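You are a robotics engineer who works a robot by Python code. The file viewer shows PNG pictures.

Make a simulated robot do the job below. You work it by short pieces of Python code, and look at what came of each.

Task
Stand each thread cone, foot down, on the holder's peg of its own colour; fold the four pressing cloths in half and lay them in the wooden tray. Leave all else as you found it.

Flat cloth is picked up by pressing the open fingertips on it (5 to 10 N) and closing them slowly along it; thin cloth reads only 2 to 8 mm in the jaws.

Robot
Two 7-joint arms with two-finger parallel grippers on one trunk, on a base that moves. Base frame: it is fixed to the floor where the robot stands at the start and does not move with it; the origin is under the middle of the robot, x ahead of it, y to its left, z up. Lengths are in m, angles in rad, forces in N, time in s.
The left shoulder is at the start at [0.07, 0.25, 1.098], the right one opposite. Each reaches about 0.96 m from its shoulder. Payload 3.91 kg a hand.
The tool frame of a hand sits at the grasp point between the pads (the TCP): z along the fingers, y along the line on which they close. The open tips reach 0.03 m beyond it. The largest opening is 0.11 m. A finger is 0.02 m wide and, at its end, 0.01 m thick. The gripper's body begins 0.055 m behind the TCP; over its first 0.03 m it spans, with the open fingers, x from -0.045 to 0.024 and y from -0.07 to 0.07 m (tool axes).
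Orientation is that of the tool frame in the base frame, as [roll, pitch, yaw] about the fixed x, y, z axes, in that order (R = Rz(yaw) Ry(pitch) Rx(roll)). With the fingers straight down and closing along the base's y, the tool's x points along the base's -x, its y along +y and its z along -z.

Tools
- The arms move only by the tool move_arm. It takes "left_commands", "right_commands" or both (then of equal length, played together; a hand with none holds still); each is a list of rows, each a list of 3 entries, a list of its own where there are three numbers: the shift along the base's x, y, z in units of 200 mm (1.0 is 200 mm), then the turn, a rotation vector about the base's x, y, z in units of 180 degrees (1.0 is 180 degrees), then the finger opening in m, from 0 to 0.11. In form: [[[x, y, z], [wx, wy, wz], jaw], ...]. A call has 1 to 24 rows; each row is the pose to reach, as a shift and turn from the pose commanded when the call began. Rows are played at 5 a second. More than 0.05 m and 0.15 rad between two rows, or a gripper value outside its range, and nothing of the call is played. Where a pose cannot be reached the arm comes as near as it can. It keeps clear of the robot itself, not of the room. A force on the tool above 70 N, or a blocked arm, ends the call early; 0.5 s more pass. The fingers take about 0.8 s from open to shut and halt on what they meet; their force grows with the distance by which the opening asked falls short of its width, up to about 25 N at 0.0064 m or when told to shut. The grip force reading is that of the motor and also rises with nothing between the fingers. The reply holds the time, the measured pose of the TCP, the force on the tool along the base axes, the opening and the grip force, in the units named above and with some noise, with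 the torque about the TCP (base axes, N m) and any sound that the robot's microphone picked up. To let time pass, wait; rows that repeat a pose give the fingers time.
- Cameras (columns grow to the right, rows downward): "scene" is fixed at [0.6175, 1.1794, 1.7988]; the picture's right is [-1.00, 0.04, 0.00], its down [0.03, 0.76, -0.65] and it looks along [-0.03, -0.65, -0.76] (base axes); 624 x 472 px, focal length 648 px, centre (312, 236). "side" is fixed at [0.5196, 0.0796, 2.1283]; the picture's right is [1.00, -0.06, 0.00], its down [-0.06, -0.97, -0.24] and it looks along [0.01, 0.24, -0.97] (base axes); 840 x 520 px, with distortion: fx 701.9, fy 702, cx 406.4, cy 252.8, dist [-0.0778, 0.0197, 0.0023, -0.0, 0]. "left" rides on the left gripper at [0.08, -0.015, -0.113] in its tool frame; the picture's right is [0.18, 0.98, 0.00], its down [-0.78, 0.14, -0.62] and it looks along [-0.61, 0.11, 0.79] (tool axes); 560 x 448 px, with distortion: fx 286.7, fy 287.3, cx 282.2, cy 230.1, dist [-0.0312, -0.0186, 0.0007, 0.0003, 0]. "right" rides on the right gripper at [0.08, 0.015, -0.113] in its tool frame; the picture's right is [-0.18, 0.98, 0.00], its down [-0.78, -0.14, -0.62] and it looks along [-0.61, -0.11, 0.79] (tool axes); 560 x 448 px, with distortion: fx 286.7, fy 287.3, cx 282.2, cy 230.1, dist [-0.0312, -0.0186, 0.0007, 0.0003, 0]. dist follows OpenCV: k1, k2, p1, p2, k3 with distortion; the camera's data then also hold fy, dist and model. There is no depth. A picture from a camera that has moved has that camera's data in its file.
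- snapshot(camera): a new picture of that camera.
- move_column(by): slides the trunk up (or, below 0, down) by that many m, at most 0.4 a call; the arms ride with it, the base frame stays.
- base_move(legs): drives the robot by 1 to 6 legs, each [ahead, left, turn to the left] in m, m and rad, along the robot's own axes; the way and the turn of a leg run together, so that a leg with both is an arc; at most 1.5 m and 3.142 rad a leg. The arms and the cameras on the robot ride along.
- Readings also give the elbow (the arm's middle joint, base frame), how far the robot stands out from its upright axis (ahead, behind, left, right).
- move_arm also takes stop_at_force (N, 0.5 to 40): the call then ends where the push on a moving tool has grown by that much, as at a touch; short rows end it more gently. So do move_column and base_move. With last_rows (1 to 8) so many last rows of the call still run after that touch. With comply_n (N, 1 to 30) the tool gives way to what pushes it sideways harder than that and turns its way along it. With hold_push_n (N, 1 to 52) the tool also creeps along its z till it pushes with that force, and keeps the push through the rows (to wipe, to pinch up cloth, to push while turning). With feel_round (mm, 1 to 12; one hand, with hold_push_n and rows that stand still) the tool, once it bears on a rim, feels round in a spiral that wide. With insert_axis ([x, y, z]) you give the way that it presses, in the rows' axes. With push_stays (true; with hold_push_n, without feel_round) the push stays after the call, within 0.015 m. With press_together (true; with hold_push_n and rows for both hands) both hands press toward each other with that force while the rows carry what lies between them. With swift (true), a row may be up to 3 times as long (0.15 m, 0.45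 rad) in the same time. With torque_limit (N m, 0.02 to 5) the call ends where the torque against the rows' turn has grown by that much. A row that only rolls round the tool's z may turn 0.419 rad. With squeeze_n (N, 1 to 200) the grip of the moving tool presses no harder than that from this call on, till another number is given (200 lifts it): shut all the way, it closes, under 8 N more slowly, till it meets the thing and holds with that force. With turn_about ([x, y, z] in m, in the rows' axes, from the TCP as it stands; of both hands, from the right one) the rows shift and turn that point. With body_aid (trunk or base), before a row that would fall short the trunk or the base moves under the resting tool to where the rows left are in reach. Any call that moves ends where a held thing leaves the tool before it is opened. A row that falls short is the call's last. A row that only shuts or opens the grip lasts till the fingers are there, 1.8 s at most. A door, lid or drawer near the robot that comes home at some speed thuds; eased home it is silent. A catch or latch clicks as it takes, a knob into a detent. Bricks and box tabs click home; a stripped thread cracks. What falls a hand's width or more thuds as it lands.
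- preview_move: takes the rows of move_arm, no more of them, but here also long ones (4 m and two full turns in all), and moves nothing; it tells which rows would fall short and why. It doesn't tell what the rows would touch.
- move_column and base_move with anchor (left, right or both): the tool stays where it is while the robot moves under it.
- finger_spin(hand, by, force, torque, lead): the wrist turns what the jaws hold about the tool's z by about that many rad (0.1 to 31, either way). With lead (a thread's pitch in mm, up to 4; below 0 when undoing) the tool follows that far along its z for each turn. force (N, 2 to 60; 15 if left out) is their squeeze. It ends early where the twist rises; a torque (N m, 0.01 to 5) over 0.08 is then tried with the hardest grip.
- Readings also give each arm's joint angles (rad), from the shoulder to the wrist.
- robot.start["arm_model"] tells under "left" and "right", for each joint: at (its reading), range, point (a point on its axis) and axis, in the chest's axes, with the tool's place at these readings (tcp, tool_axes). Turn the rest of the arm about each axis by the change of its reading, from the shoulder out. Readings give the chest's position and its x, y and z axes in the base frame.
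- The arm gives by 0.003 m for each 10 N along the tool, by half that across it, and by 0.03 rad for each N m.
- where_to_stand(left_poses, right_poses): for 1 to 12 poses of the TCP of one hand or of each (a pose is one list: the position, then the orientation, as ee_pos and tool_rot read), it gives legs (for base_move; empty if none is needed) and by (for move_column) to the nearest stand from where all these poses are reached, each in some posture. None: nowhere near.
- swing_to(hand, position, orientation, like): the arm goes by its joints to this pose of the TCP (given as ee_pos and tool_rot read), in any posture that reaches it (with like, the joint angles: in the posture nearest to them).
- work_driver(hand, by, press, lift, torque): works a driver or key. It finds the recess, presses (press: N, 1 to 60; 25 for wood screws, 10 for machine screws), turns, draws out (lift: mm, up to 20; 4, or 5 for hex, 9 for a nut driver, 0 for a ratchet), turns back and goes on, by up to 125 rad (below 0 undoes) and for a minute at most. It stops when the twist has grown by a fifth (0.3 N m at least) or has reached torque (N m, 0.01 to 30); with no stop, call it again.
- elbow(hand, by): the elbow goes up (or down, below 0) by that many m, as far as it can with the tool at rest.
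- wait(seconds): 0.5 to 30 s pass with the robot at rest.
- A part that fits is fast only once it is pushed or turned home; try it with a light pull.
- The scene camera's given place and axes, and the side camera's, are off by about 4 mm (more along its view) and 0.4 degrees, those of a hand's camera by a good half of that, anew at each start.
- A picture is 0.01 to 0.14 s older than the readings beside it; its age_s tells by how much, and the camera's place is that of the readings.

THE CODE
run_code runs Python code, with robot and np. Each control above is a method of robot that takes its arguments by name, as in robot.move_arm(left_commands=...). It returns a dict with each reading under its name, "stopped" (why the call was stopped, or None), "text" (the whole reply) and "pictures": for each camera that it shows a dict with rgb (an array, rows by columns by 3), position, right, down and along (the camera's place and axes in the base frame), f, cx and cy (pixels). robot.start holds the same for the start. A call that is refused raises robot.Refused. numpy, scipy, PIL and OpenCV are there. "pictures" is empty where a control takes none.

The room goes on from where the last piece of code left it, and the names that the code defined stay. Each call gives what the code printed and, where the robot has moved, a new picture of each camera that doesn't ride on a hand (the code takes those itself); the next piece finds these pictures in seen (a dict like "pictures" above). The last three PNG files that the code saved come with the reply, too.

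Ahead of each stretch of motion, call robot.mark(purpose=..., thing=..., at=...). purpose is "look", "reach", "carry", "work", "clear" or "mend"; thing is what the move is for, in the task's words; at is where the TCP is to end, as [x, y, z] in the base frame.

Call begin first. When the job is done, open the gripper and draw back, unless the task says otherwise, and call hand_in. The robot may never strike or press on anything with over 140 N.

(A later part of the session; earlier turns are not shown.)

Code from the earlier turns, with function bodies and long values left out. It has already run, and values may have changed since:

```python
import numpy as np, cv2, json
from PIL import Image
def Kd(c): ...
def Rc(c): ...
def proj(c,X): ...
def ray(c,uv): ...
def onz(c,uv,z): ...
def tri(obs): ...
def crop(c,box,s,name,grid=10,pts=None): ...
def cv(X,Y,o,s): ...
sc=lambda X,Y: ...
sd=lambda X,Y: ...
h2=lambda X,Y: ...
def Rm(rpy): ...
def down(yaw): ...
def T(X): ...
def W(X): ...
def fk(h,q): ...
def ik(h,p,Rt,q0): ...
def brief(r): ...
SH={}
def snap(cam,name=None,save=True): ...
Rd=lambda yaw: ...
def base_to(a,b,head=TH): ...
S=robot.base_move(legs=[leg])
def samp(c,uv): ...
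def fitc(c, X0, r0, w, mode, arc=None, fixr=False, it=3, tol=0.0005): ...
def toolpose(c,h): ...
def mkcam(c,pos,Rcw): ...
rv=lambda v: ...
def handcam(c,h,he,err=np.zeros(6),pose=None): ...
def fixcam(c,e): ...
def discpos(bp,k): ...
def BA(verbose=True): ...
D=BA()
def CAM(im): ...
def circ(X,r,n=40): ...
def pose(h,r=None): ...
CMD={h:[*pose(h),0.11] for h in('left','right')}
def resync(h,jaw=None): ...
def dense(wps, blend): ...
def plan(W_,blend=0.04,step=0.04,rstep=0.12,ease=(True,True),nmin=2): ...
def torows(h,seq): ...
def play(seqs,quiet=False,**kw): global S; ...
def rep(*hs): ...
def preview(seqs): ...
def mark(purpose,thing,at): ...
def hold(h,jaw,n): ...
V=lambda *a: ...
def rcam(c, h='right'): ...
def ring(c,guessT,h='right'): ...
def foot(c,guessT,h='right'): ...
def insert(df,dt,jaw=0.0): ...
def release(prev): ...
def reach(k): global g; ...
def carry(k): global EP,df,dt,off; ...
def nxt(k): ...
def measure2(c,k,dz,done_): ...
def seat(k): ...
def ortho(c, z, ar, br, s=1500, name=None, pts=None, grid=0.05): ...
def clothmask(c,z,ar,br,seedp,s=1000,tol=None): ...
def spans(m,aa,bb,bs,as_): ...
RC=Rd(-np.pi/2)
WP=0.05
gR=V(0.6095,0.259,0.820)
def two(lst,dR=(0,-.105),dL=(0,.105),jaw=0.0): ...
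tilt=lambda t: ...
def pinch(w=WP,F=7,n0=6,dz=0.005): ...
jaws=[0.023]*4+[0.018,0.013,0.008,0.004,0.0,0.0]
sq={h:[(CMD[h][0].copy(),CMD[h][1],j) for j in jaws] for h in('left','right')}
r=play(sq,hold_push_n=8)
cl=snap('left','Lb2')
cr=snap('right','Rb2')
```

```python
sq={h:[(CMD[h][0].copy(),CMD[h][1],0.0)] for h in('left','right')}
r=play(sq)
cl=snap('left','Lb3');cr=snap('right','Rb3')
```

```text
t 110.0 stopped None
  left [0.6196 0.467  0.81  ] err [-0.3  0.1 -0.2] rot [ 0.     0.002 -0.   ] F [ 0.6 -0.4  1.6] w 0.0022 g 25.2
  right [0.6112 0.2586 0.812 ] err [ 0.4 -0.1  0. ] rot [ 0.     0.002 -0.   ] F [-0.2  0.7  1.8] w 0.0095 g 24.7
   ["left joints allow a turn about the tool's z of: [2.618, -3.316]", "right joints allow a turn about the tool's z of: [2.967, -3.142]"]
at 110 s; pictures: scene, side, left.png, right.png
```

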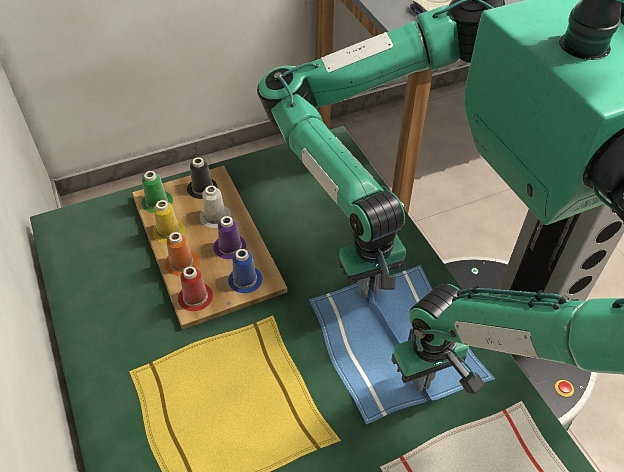

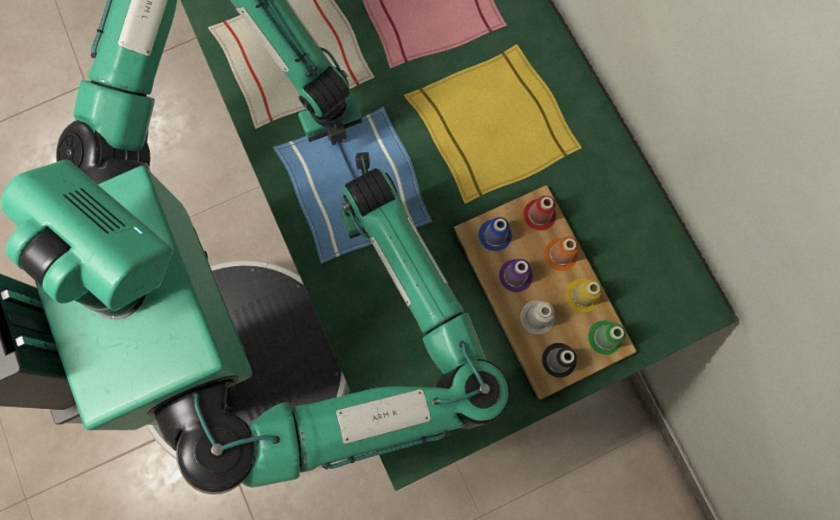

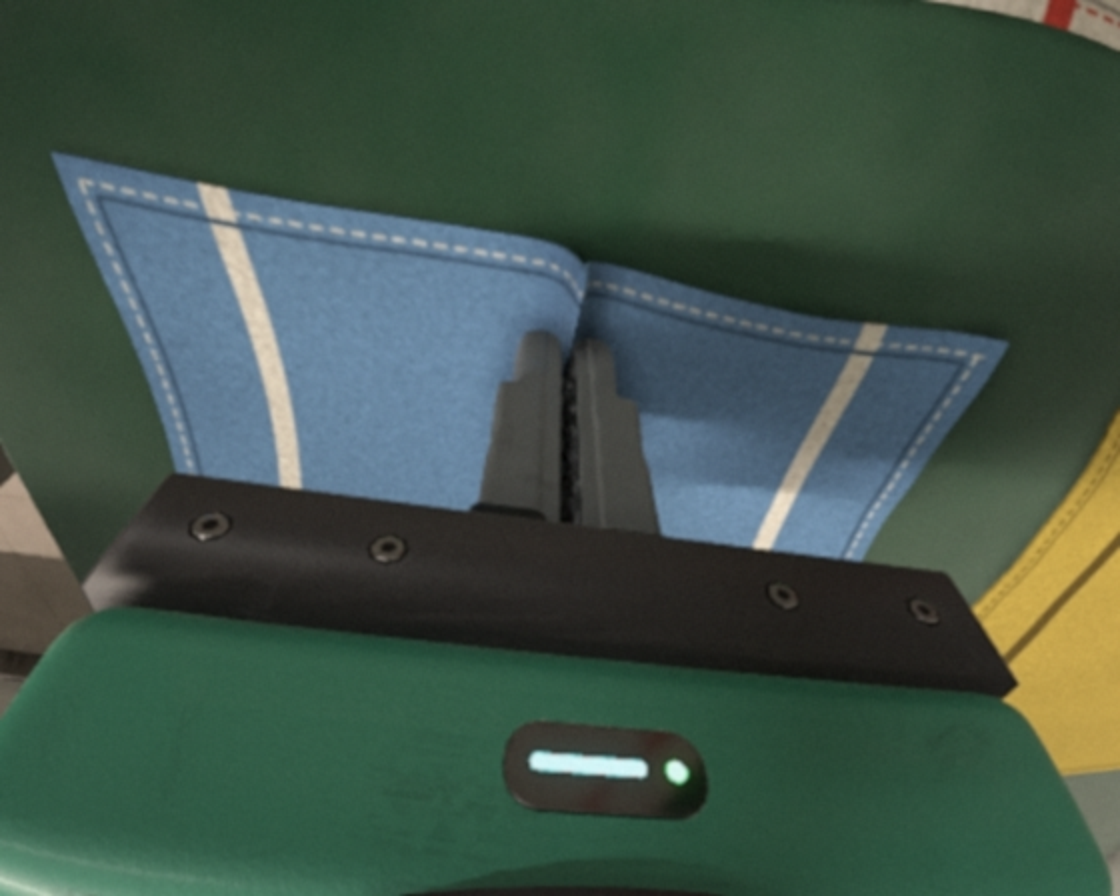

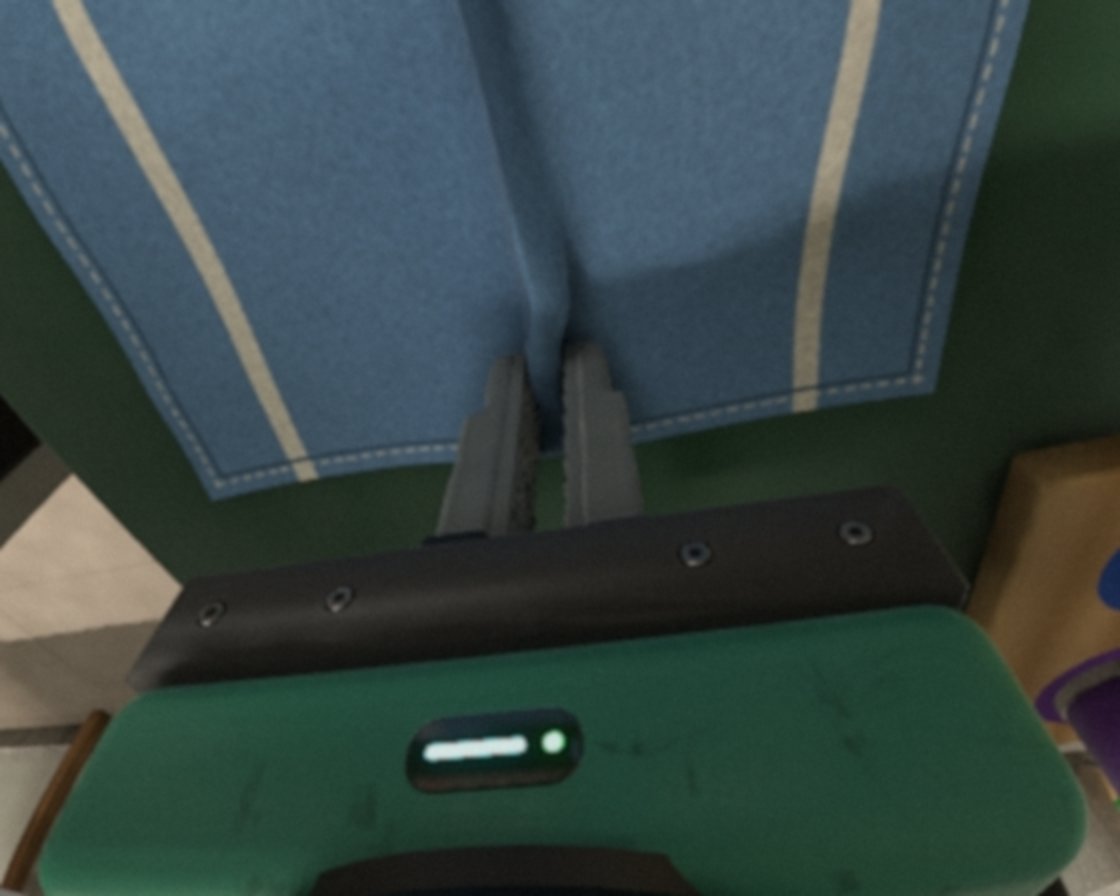

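```python
pl=CMD['left'][0].copy();pr=CMD['right'][0].copy();sp=np.linalg.norm((pl-pr)[:2]);mid=(pl+pr)/2;print(sp)
hs=sp/2-0.001
eL=V(mid[0],mid[1]+hs,0.985);eR=V(mid[0],mid[1]-hs,0.987)
sq=plan({'left':[(eL,RC,0)],'right':[(eR,RC,0)]},step=.022)
mark('work','blue pressing cloth',eR);play(sq)
cl=snap('left','Lb4');cr=snap('right','Rb4')
```

```text
0.20850393281662585
t 112.7 stopped None
  left [0.6153 0.4666 0.9847] err [-0.   0.6 -0.3] rot [0.002 0.004 0.   ] F [-0.2 -0.  -0.3] w 0.0022 g 25.2
  right [0.6161 0.2597 0.9866] err [ 0.8  0.2 -0.4] rot [-0.     0.006  0.001] F [-0.2  0.5 -0.2] w 0.0094 g 24.8
   ["left joints allow a turn about the tool's z of: [2.443, -3.665]", "right joints allow a turn about the tool's z of: [3.84, -2.967]"]
at 114 s; pictures: scene, side, left.png, right.png
```

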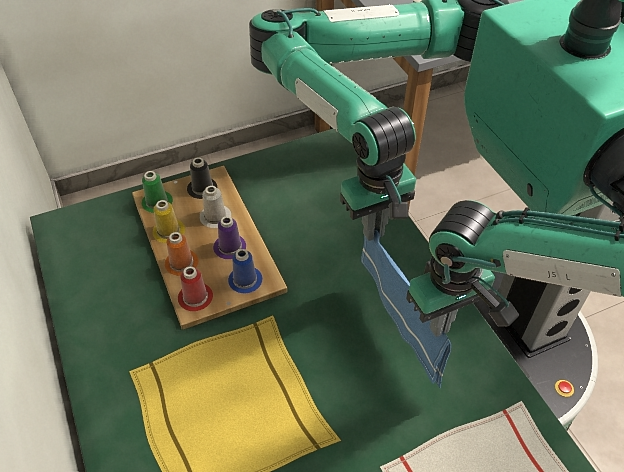

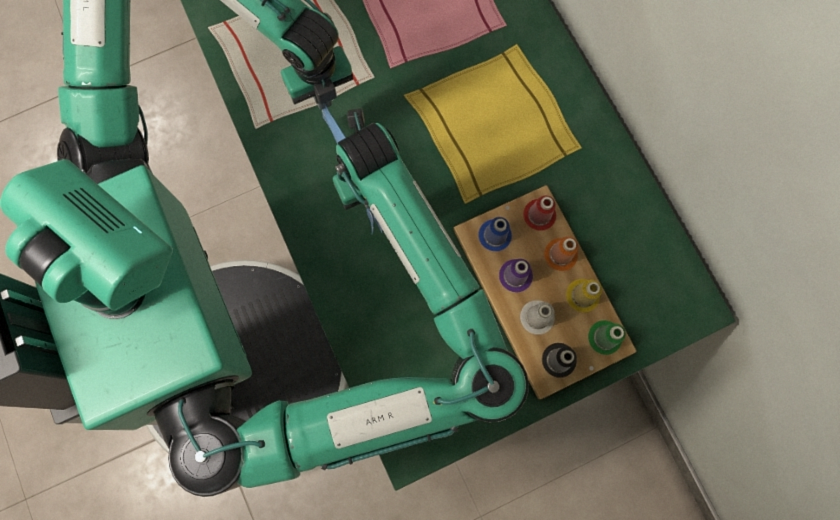

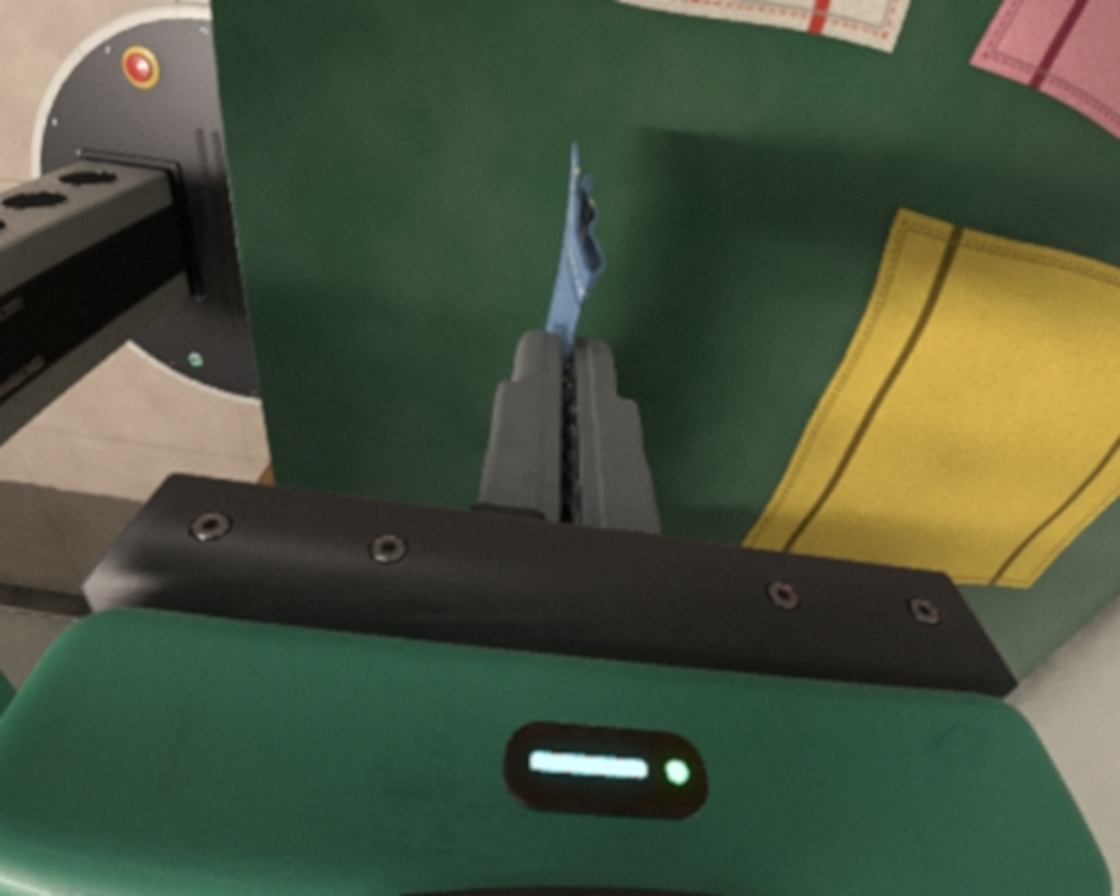

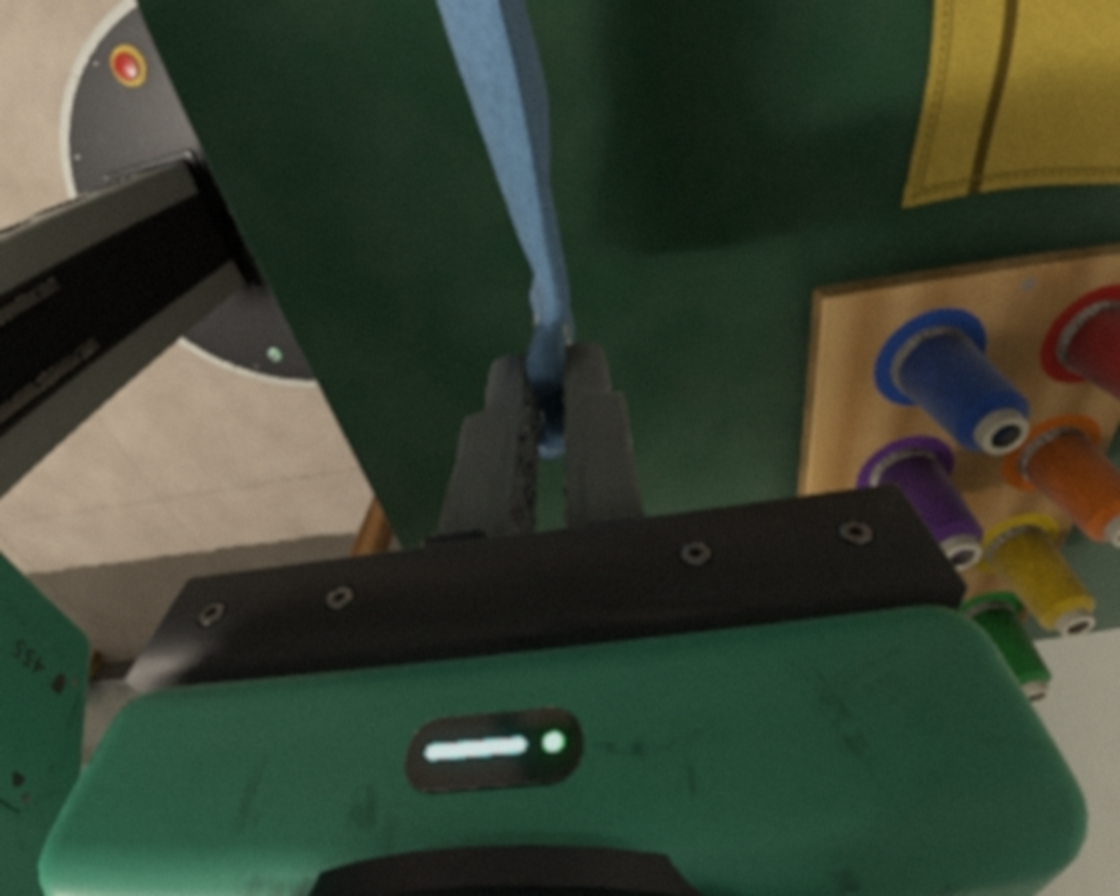

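```python
c=fixcam(seen['scene'],D['scene'])
crop(c,(340,200,480,400),6,'a.png')
def ona(c,uv,a):
    v=T(ray(c,uv));p=T(np.array(c['position']));t=(a-p[0])/v[:,0];return p+v*t[:,None]
print(ona(c,[(441,387),(363,262),(364,240),(450,345)],0.616))
crop(SH['Lb4'],(240,60,340,190),8,'b.png')
```

```text
[[0.616  0.508  0.8424]
 [0.616  0.2298 0.8453]
 [0.616  0.2256 0.9044]
 [0.616  0.4992 0.9592]]
at 114 s; pictures: a.png, b.png
```

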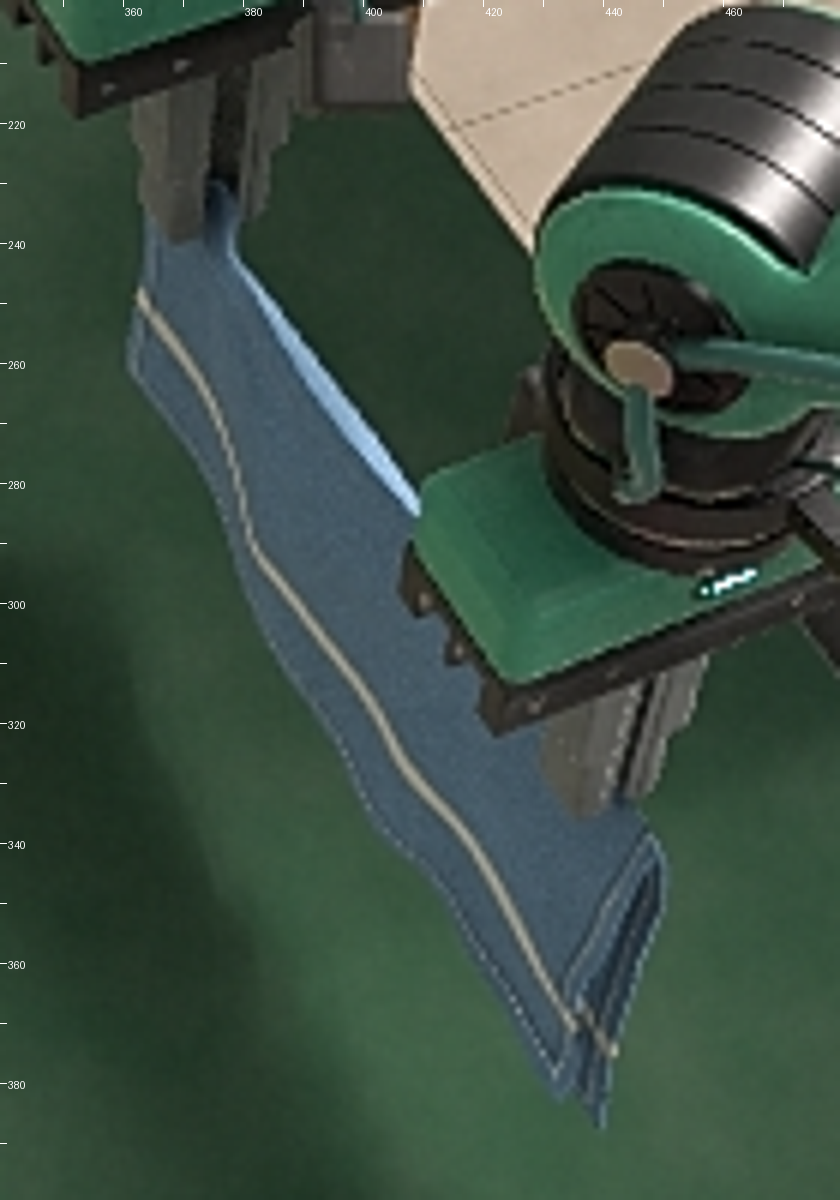

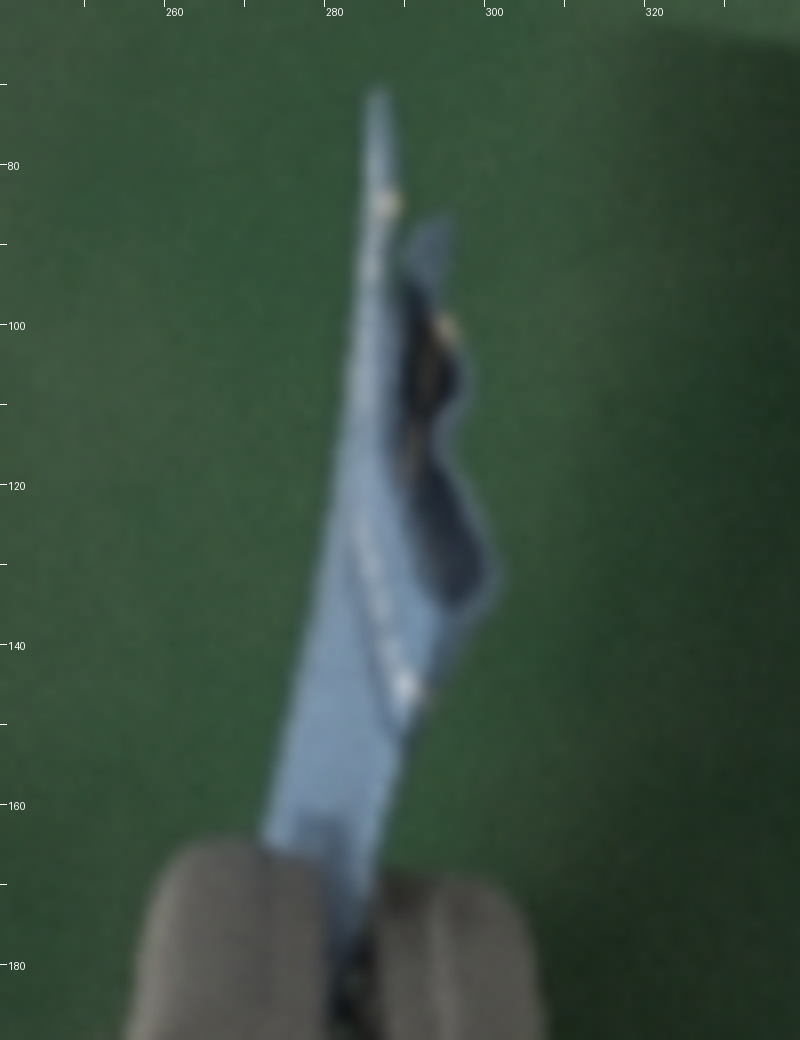

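```python
def drive(a,b,dh=0.0):
    global S
    leg=base_to(a,b);leg[2]=dh
    S=robot.base_move(legs=[leg])
    for h in CMD: resync(h)
    rep('left','right');print(S['robot x, y, heading'],T([*S['robot x, y, heading'][:2],0]))
mark('carry','blue pressing cloth',V(0.62,0.91,0.987))
drive(0.18,0.86)
cl=snap('left','Lt0');cr=snap('right','Rt0')
```

```text
t 117.6 stopped None
  left [0.6219 1.1187 0.9839] err [0. 0. 0.] rot [0. 0. 0.] F [ 0.   0.1 -0.3] w 0.0022 g 24.9
  right [0.6218 0.9124 0.9865] err [0. 0. 0.] rot [0. 0. 0.] F [-0.2  0.6  0.1] w 0.0094 g 25.3
[-0.154, 0.8718, 0.374] [0.1779 0.8672 0.    ]
at 118 s; pictures: scene, side, left.png, right.png
```

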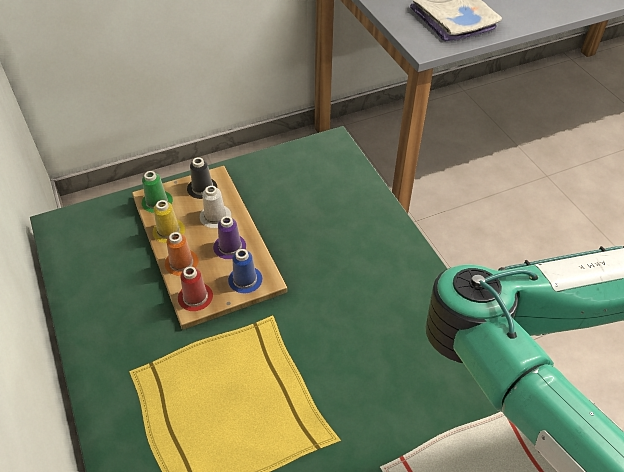

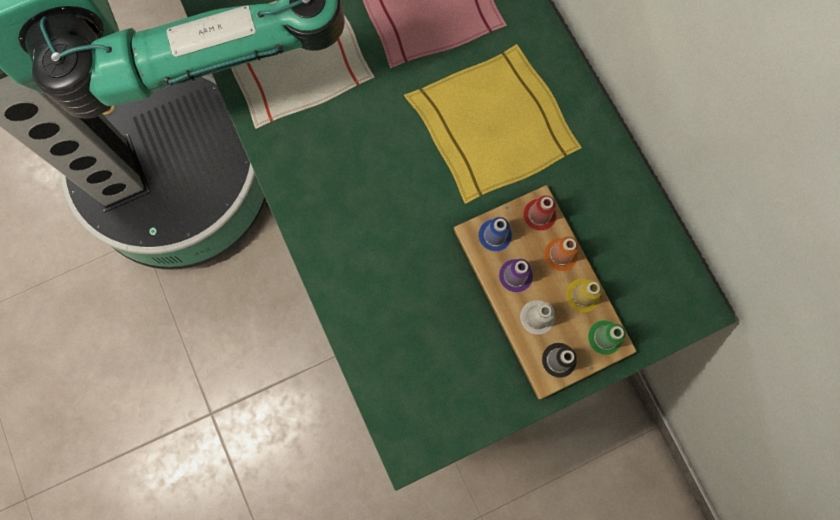

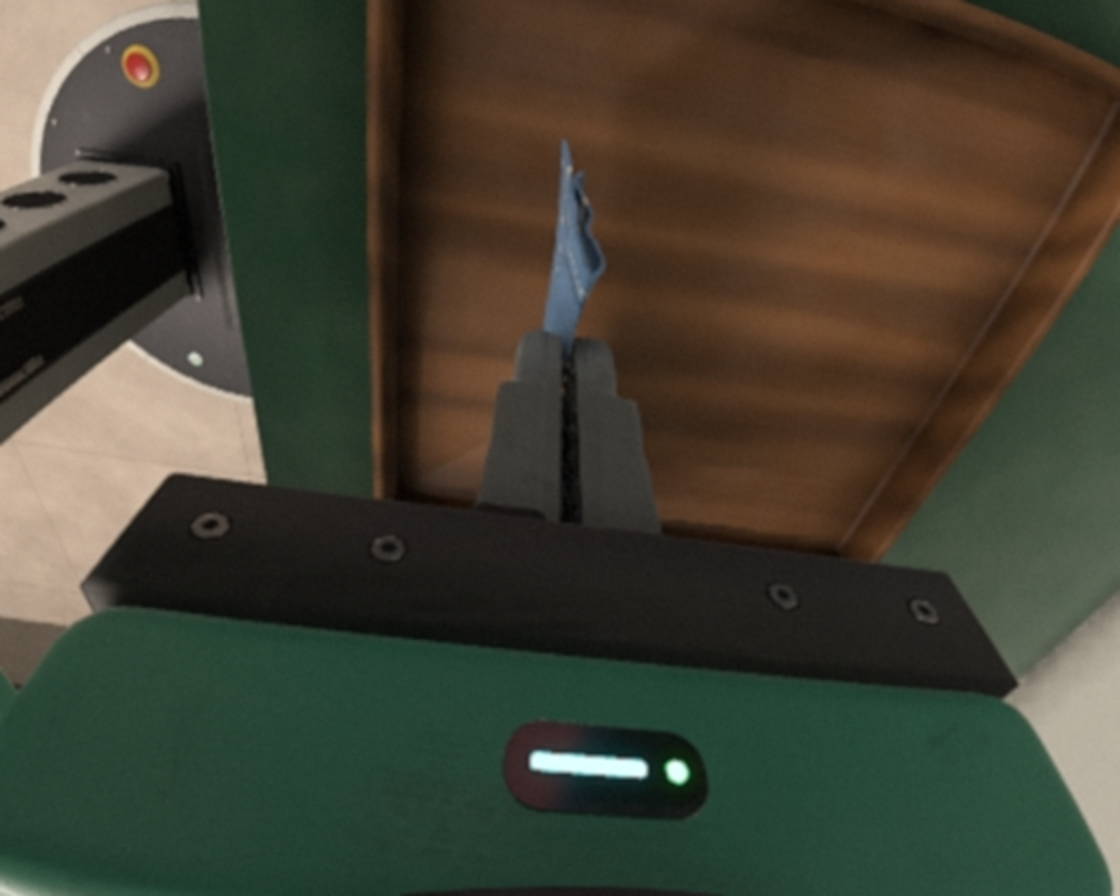

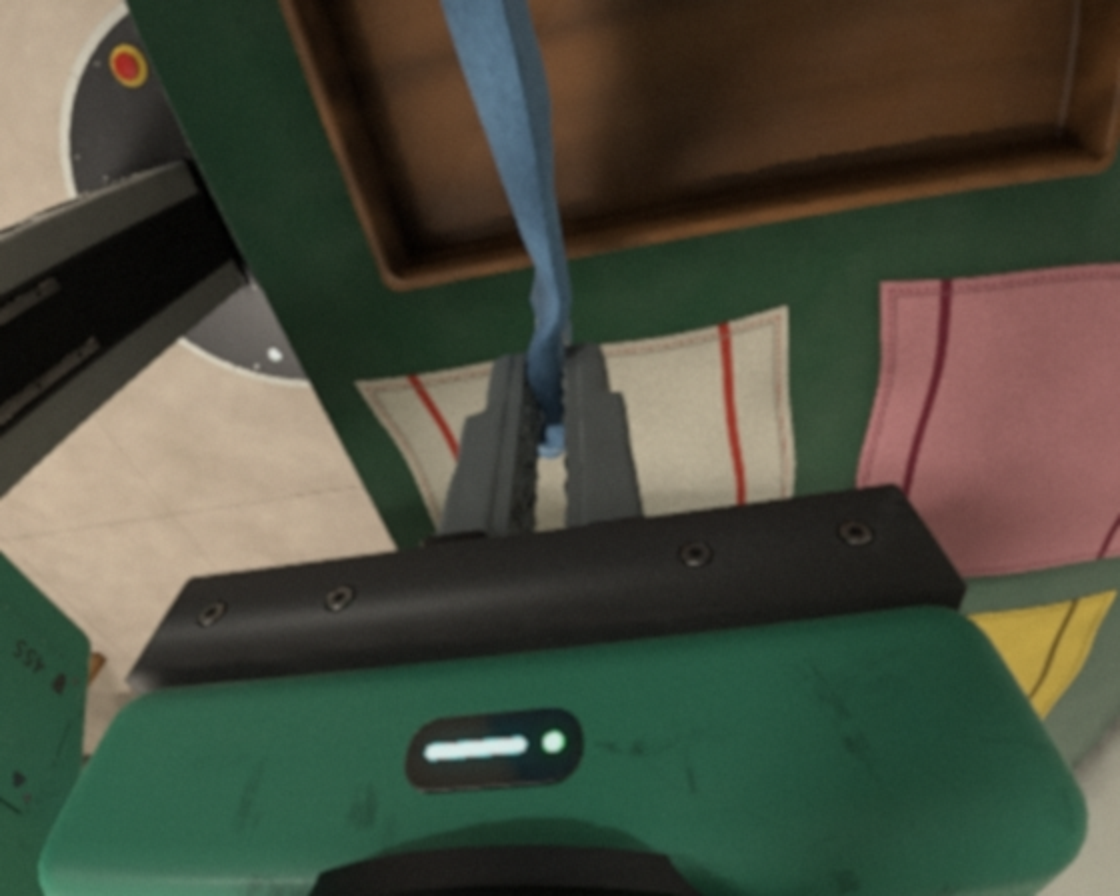

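```python
cL=rcam(SH['Lt0'],'left');cR=rcam(SH['Rt0'],'right')
ortho(cL,0.81,(0.48,0.95),(0.83,1.3),2000,'a.png');ortho(cR,0.81,(0.48,0.95),(0.78,1.1),2000,'b.png')
print(T(onz(cR,[h2(355,382),h2(788,306),h2(880,283)],0.782)))
X,e=tri([(cL,h2(838,549)),(cR,h2(1062,124))]);print('floor corner far right',T(X),e)
X,e=tri([(CAM('L2'),h2(972,198)),(cR,h2(397,280)),(CAM('L1'),h2(1083,505))]);print('rim corner near right',T(X),e)
X,e=tri([(CAM('L2'),h2(1040,660)),(cL,h2(1125,90)),(CAM('L1'),h2(1083,752))]);print('rim corner far left',T(X),e)
```

```text
[[0.4755 0.836  0.782 ]
 [0.7456 0.8378 0.782 ]
 [0.7979 0.8429 0.782 ]]
floor corner far right [0.8673 0.9204 0.8008] [array([1.2, 0.5]), array([-2.1,  0.2])]
rim corner near right [0.5333 0.9033 0.8078] [array([-0.4, -0.6]), array([-1.9, -0.8]), array([-1.2,  1. ])]
rim corner far left [0.8832 1.2264 0.8031] [array([ 1.4, -3.7]), array([11.2,  8.5]), array([ 0.7, -2.3])]
at 118 s; pictures: a.png, b.png
```

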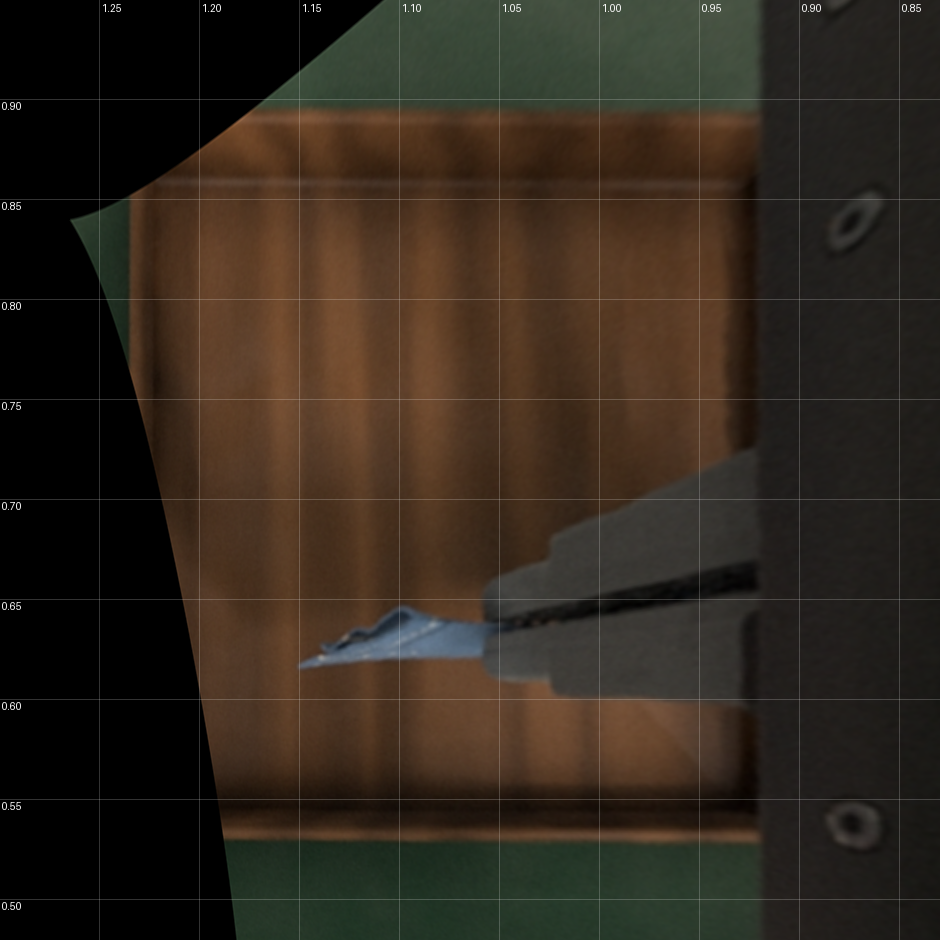

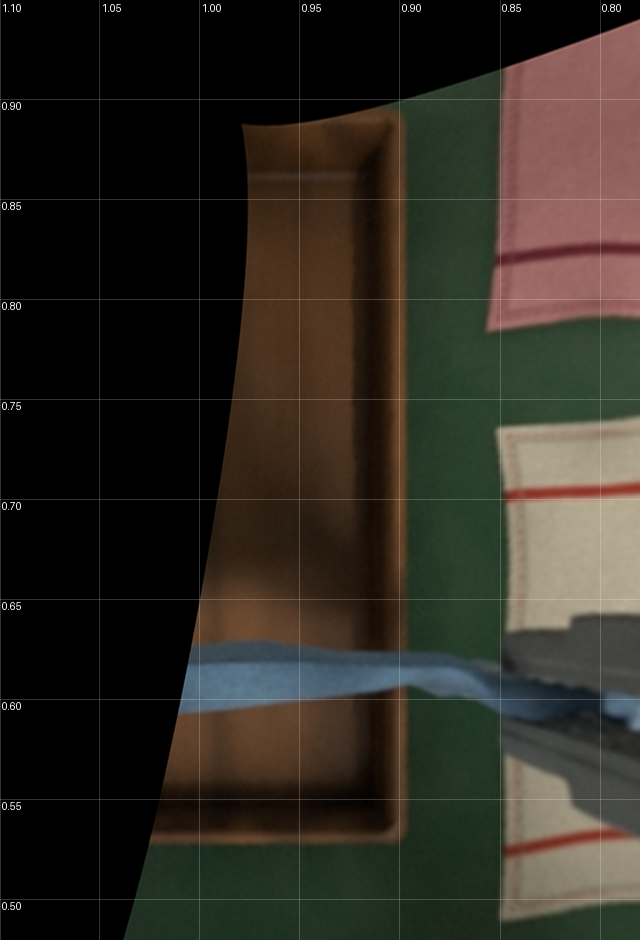

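```python
def laypath(a_edge,bmid,hs,zf,sgn,dzr=0.002,tl=0.55,Lh=0.12):
    # tips follow a curve that leaves the free edges at a_edge; sgn=+1 lays away from the robot
    cur=[(-.012,Lh+.022,0),(-.004,Lh+.002,0),(.030,.102,.15),(.060,.080,.4),(.099,.040,.8),(.121,.013,1)]
    out={}
    for h,sb,dz in(('left',1,0),('right',-1,dzr)):
        w=[]
        for x,hh,f_ in cur:
            R_=tilt(-sgn*tl*f_);tip=V(a_edge+sgn*x,bmid+sb*hs,zf+hh+dz)
            w.append((tip-0.03*R_[:,2],R_,0.0))
        out[h]=w
    return out
wp=laypath(0.558,1.061,hs,0.789,+1)
sq=plan(wp,blend=.015,step=.018,rstep=.08);print(len(sq['left']));preview(sq)
```

```text
19
every row is in reach
at 118 s; pictures: scene, side
```

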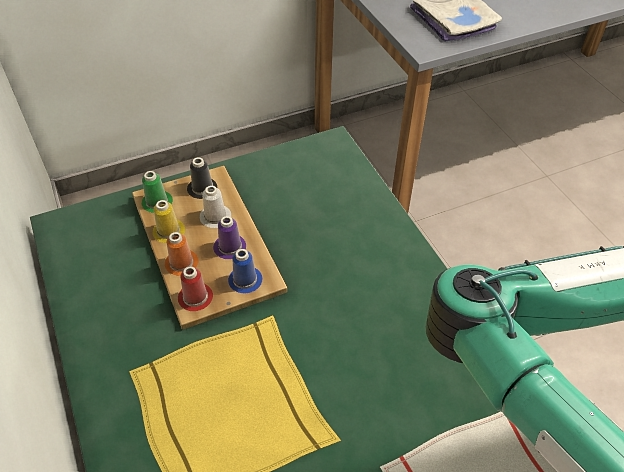

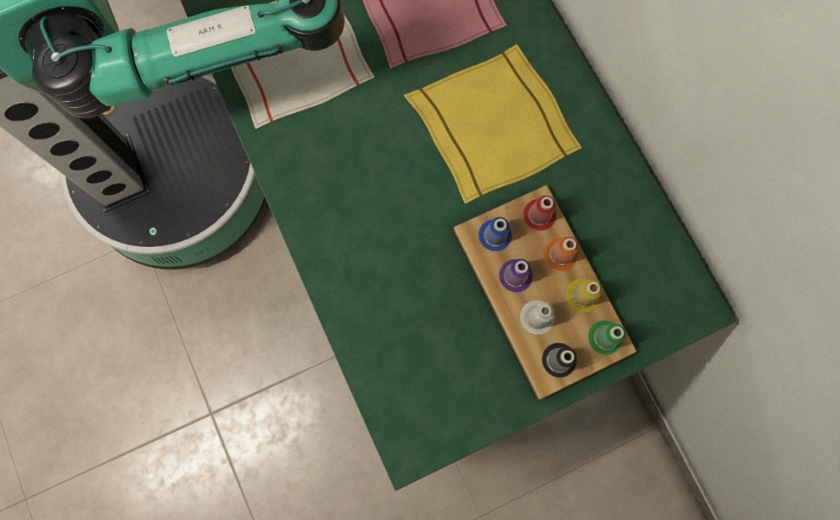

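```python
wp=laypath(0.558,1.061,hs,0.787,+1)
sq=plan(wp,blend=.015,step=.018,rstep=.08)
mark('carry','blue pressing cloth',sq['right'][-1][0]);play(sq)
cl=snap('left','Lt1');cr=snap('right','Rt1')
```

```text
t 122.4 stopped None
  left [0.6951 1.1635 0.8256] err [ 0.4 -0.8  0. ] rot [-0.002  0.004  0.002] F [ 0.2  0.1 -0.2] w 0.0022 g 25.4
  right [0.6942 0.9574 0.8281] err [-0.4 -0.3  0.5] rot [-0.003 -0.002 -0.004] F [0.  0.6 1.2] w 0.0094 g 25.0
   ["left joints allow a turn about the tool's z of: [1.92, -4.014]", "right joints allow a turn about the tool's z of: [3.84, -2.618]"]
at 122 s; pictures: scene, side, left.png, right.png
```

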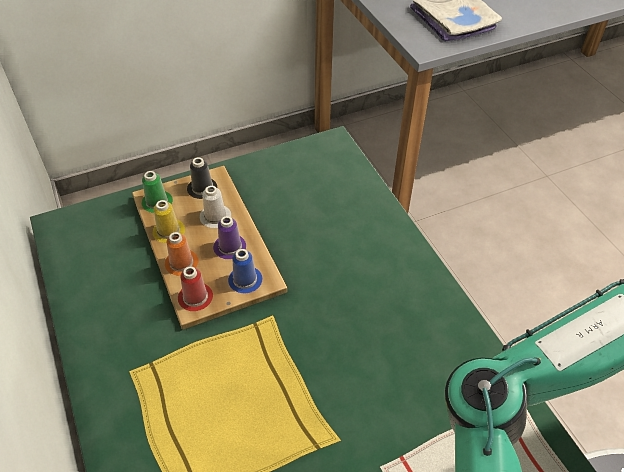

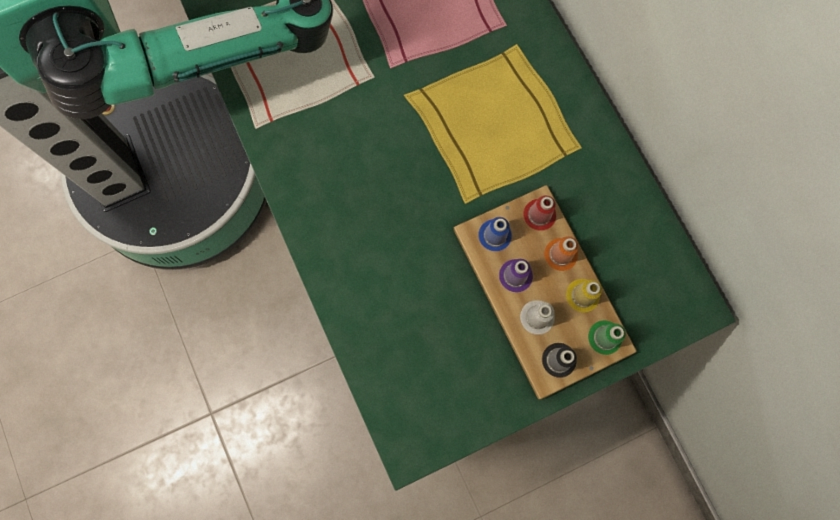

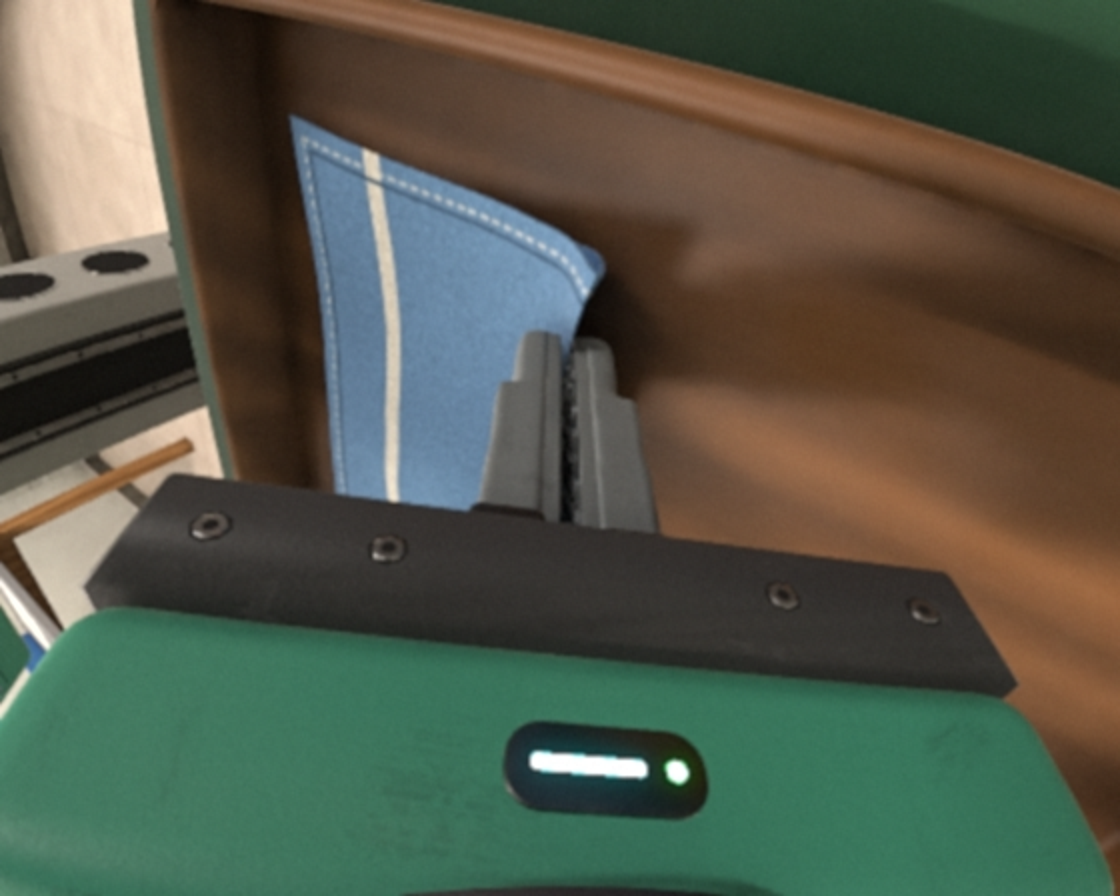

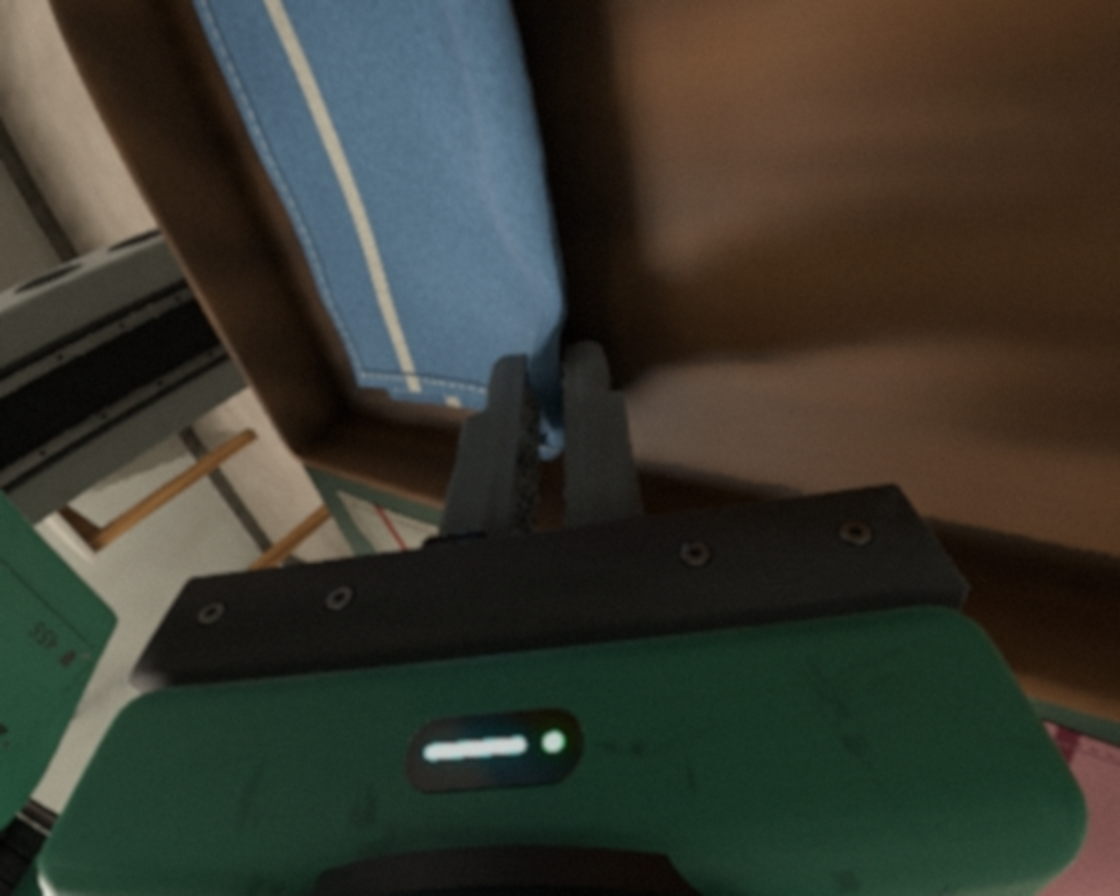

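```python
ortho(rcam(SH['Lt1'],'left'),0.789,(0.50,0.76),(1.08,1.26),3500,'a.png');ortho(rcam(SH['Rt1'],'right'),0.789,(0.50,0.76),(0.87,1.06),3500,'b.png')
```

```text
at 122 s; pictures: a.png, b.png
```

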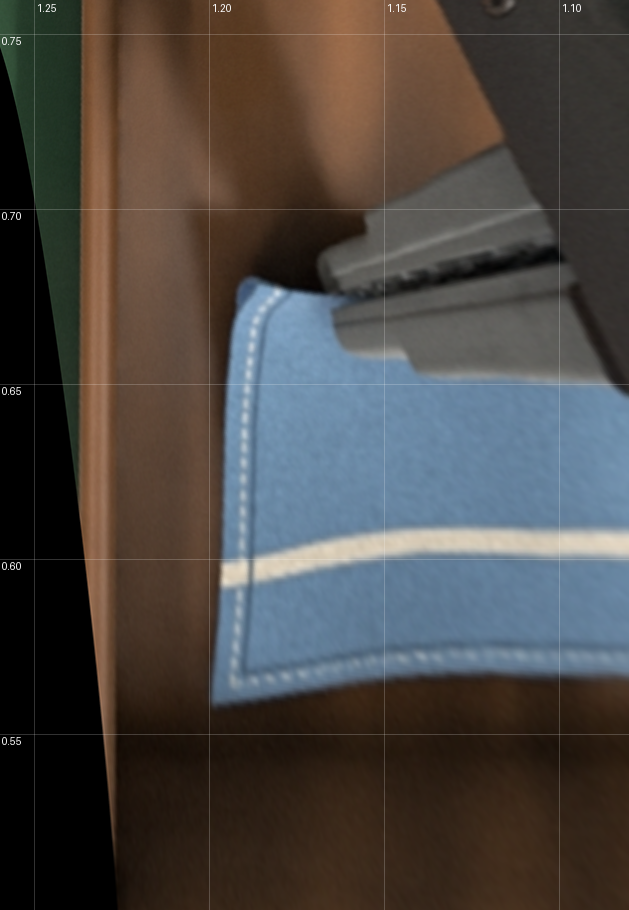

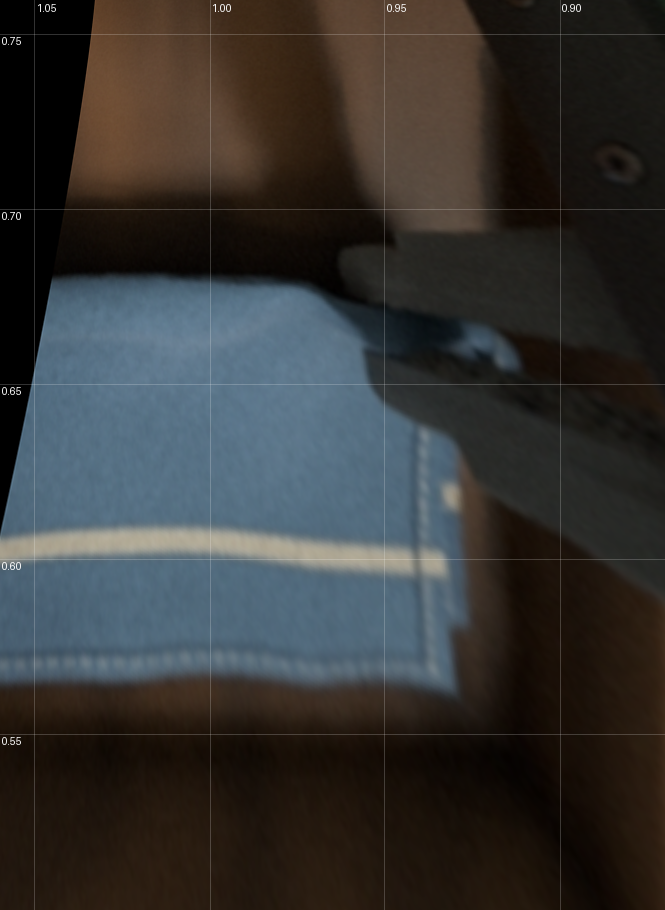

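```python
def letgo(sgn,name,ztop=0.92):
    sq={}
    for h in('left','right'):
        p,R_,_=CMD[h]
        sq[h]=[(p+V(sgn*.001,0,.001),R_,.012),(p+V(sgn*.002,0,.003),R_,.024),(p+V(sgn*.005,0,.005),R_,.032),(p+V(sgn*.012,0,.008),R_,.036),(p+V(sgn*.022,0,.014),R_,.04)]
    save={h:list(CMD[h]) for h in CMD}
    for h in sq: CMD[h]=list(sq[h][-1])
    up=plan({h:[(CMD[h][0]+V(sgn*.008,0,.025),CMD[h][1],.045),(V(CMD[h][0][0]-sgn*.025,CMD[h][0][1],ztop),RC,WP)] for h in sq},blend=.02,step=.03,rstep=.12,ease=(False,True))
    for h in sq: CMD[h]=save[h];sq[h]+=up[h]
    mark('clear',name,sq['right'][-1][0]);play(sq)
def trayview(z=0.79,tag='t'):
    cl=snap('left','L'+tag,save=False);cr=snap('right','R'+tag,save=False)
    ortho(rcam(cl,'left'),z,(0.50,0.92),(0.98,1.27),2400,'a.png');ortho(rcam(cr,'right'),z,(0.50,0.92),(0.83,1.08),2400,'b.png')
    a_,b_=Image.open('a.png'),Image.open('b.png');I=Image.new('RGB',(a_.width+b_.width,a_.height));I.paste(a_,(0,0));I.paste(b_,(a_.width,0))
    import os;os.remove('a.png');os.remove('b.png')
    J=Image.new('RGB',(1120*2//2*1,448));J.paste(Image.fromarray(cl['rgb']),(0,0));J.paste(Image.fromarray(cr['rgb']),(560,0));J.save('hands.png');I.save('tray.png')
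letgo(+1,'blue pressing cloth');trayview(tag='t2')
```

```text
t 125.5 stopped None
  left [0.6915 1.1633 0.9204] err [-0.2 -1.   0.4] rot [0.002 0.002 0.002] F [ 0.1  0.3 -0.1] w 0.0508 g 0.1
  right [0.6918 0.9572 0.9196] err [ 0.1 -0.6 -0.4] rot [ 0.002  0.004 -0.002] F [-0.1  0.4  0. ] w 0.0502 g 0.0
   ["left joints allow a turn about the tool's z of: [2.269, -3.84]", "right joints allow a turn about the tool's z of: [3.142, -2.793]"]
at 126 s; pictures: scene, side, hands.png, tray.png
```

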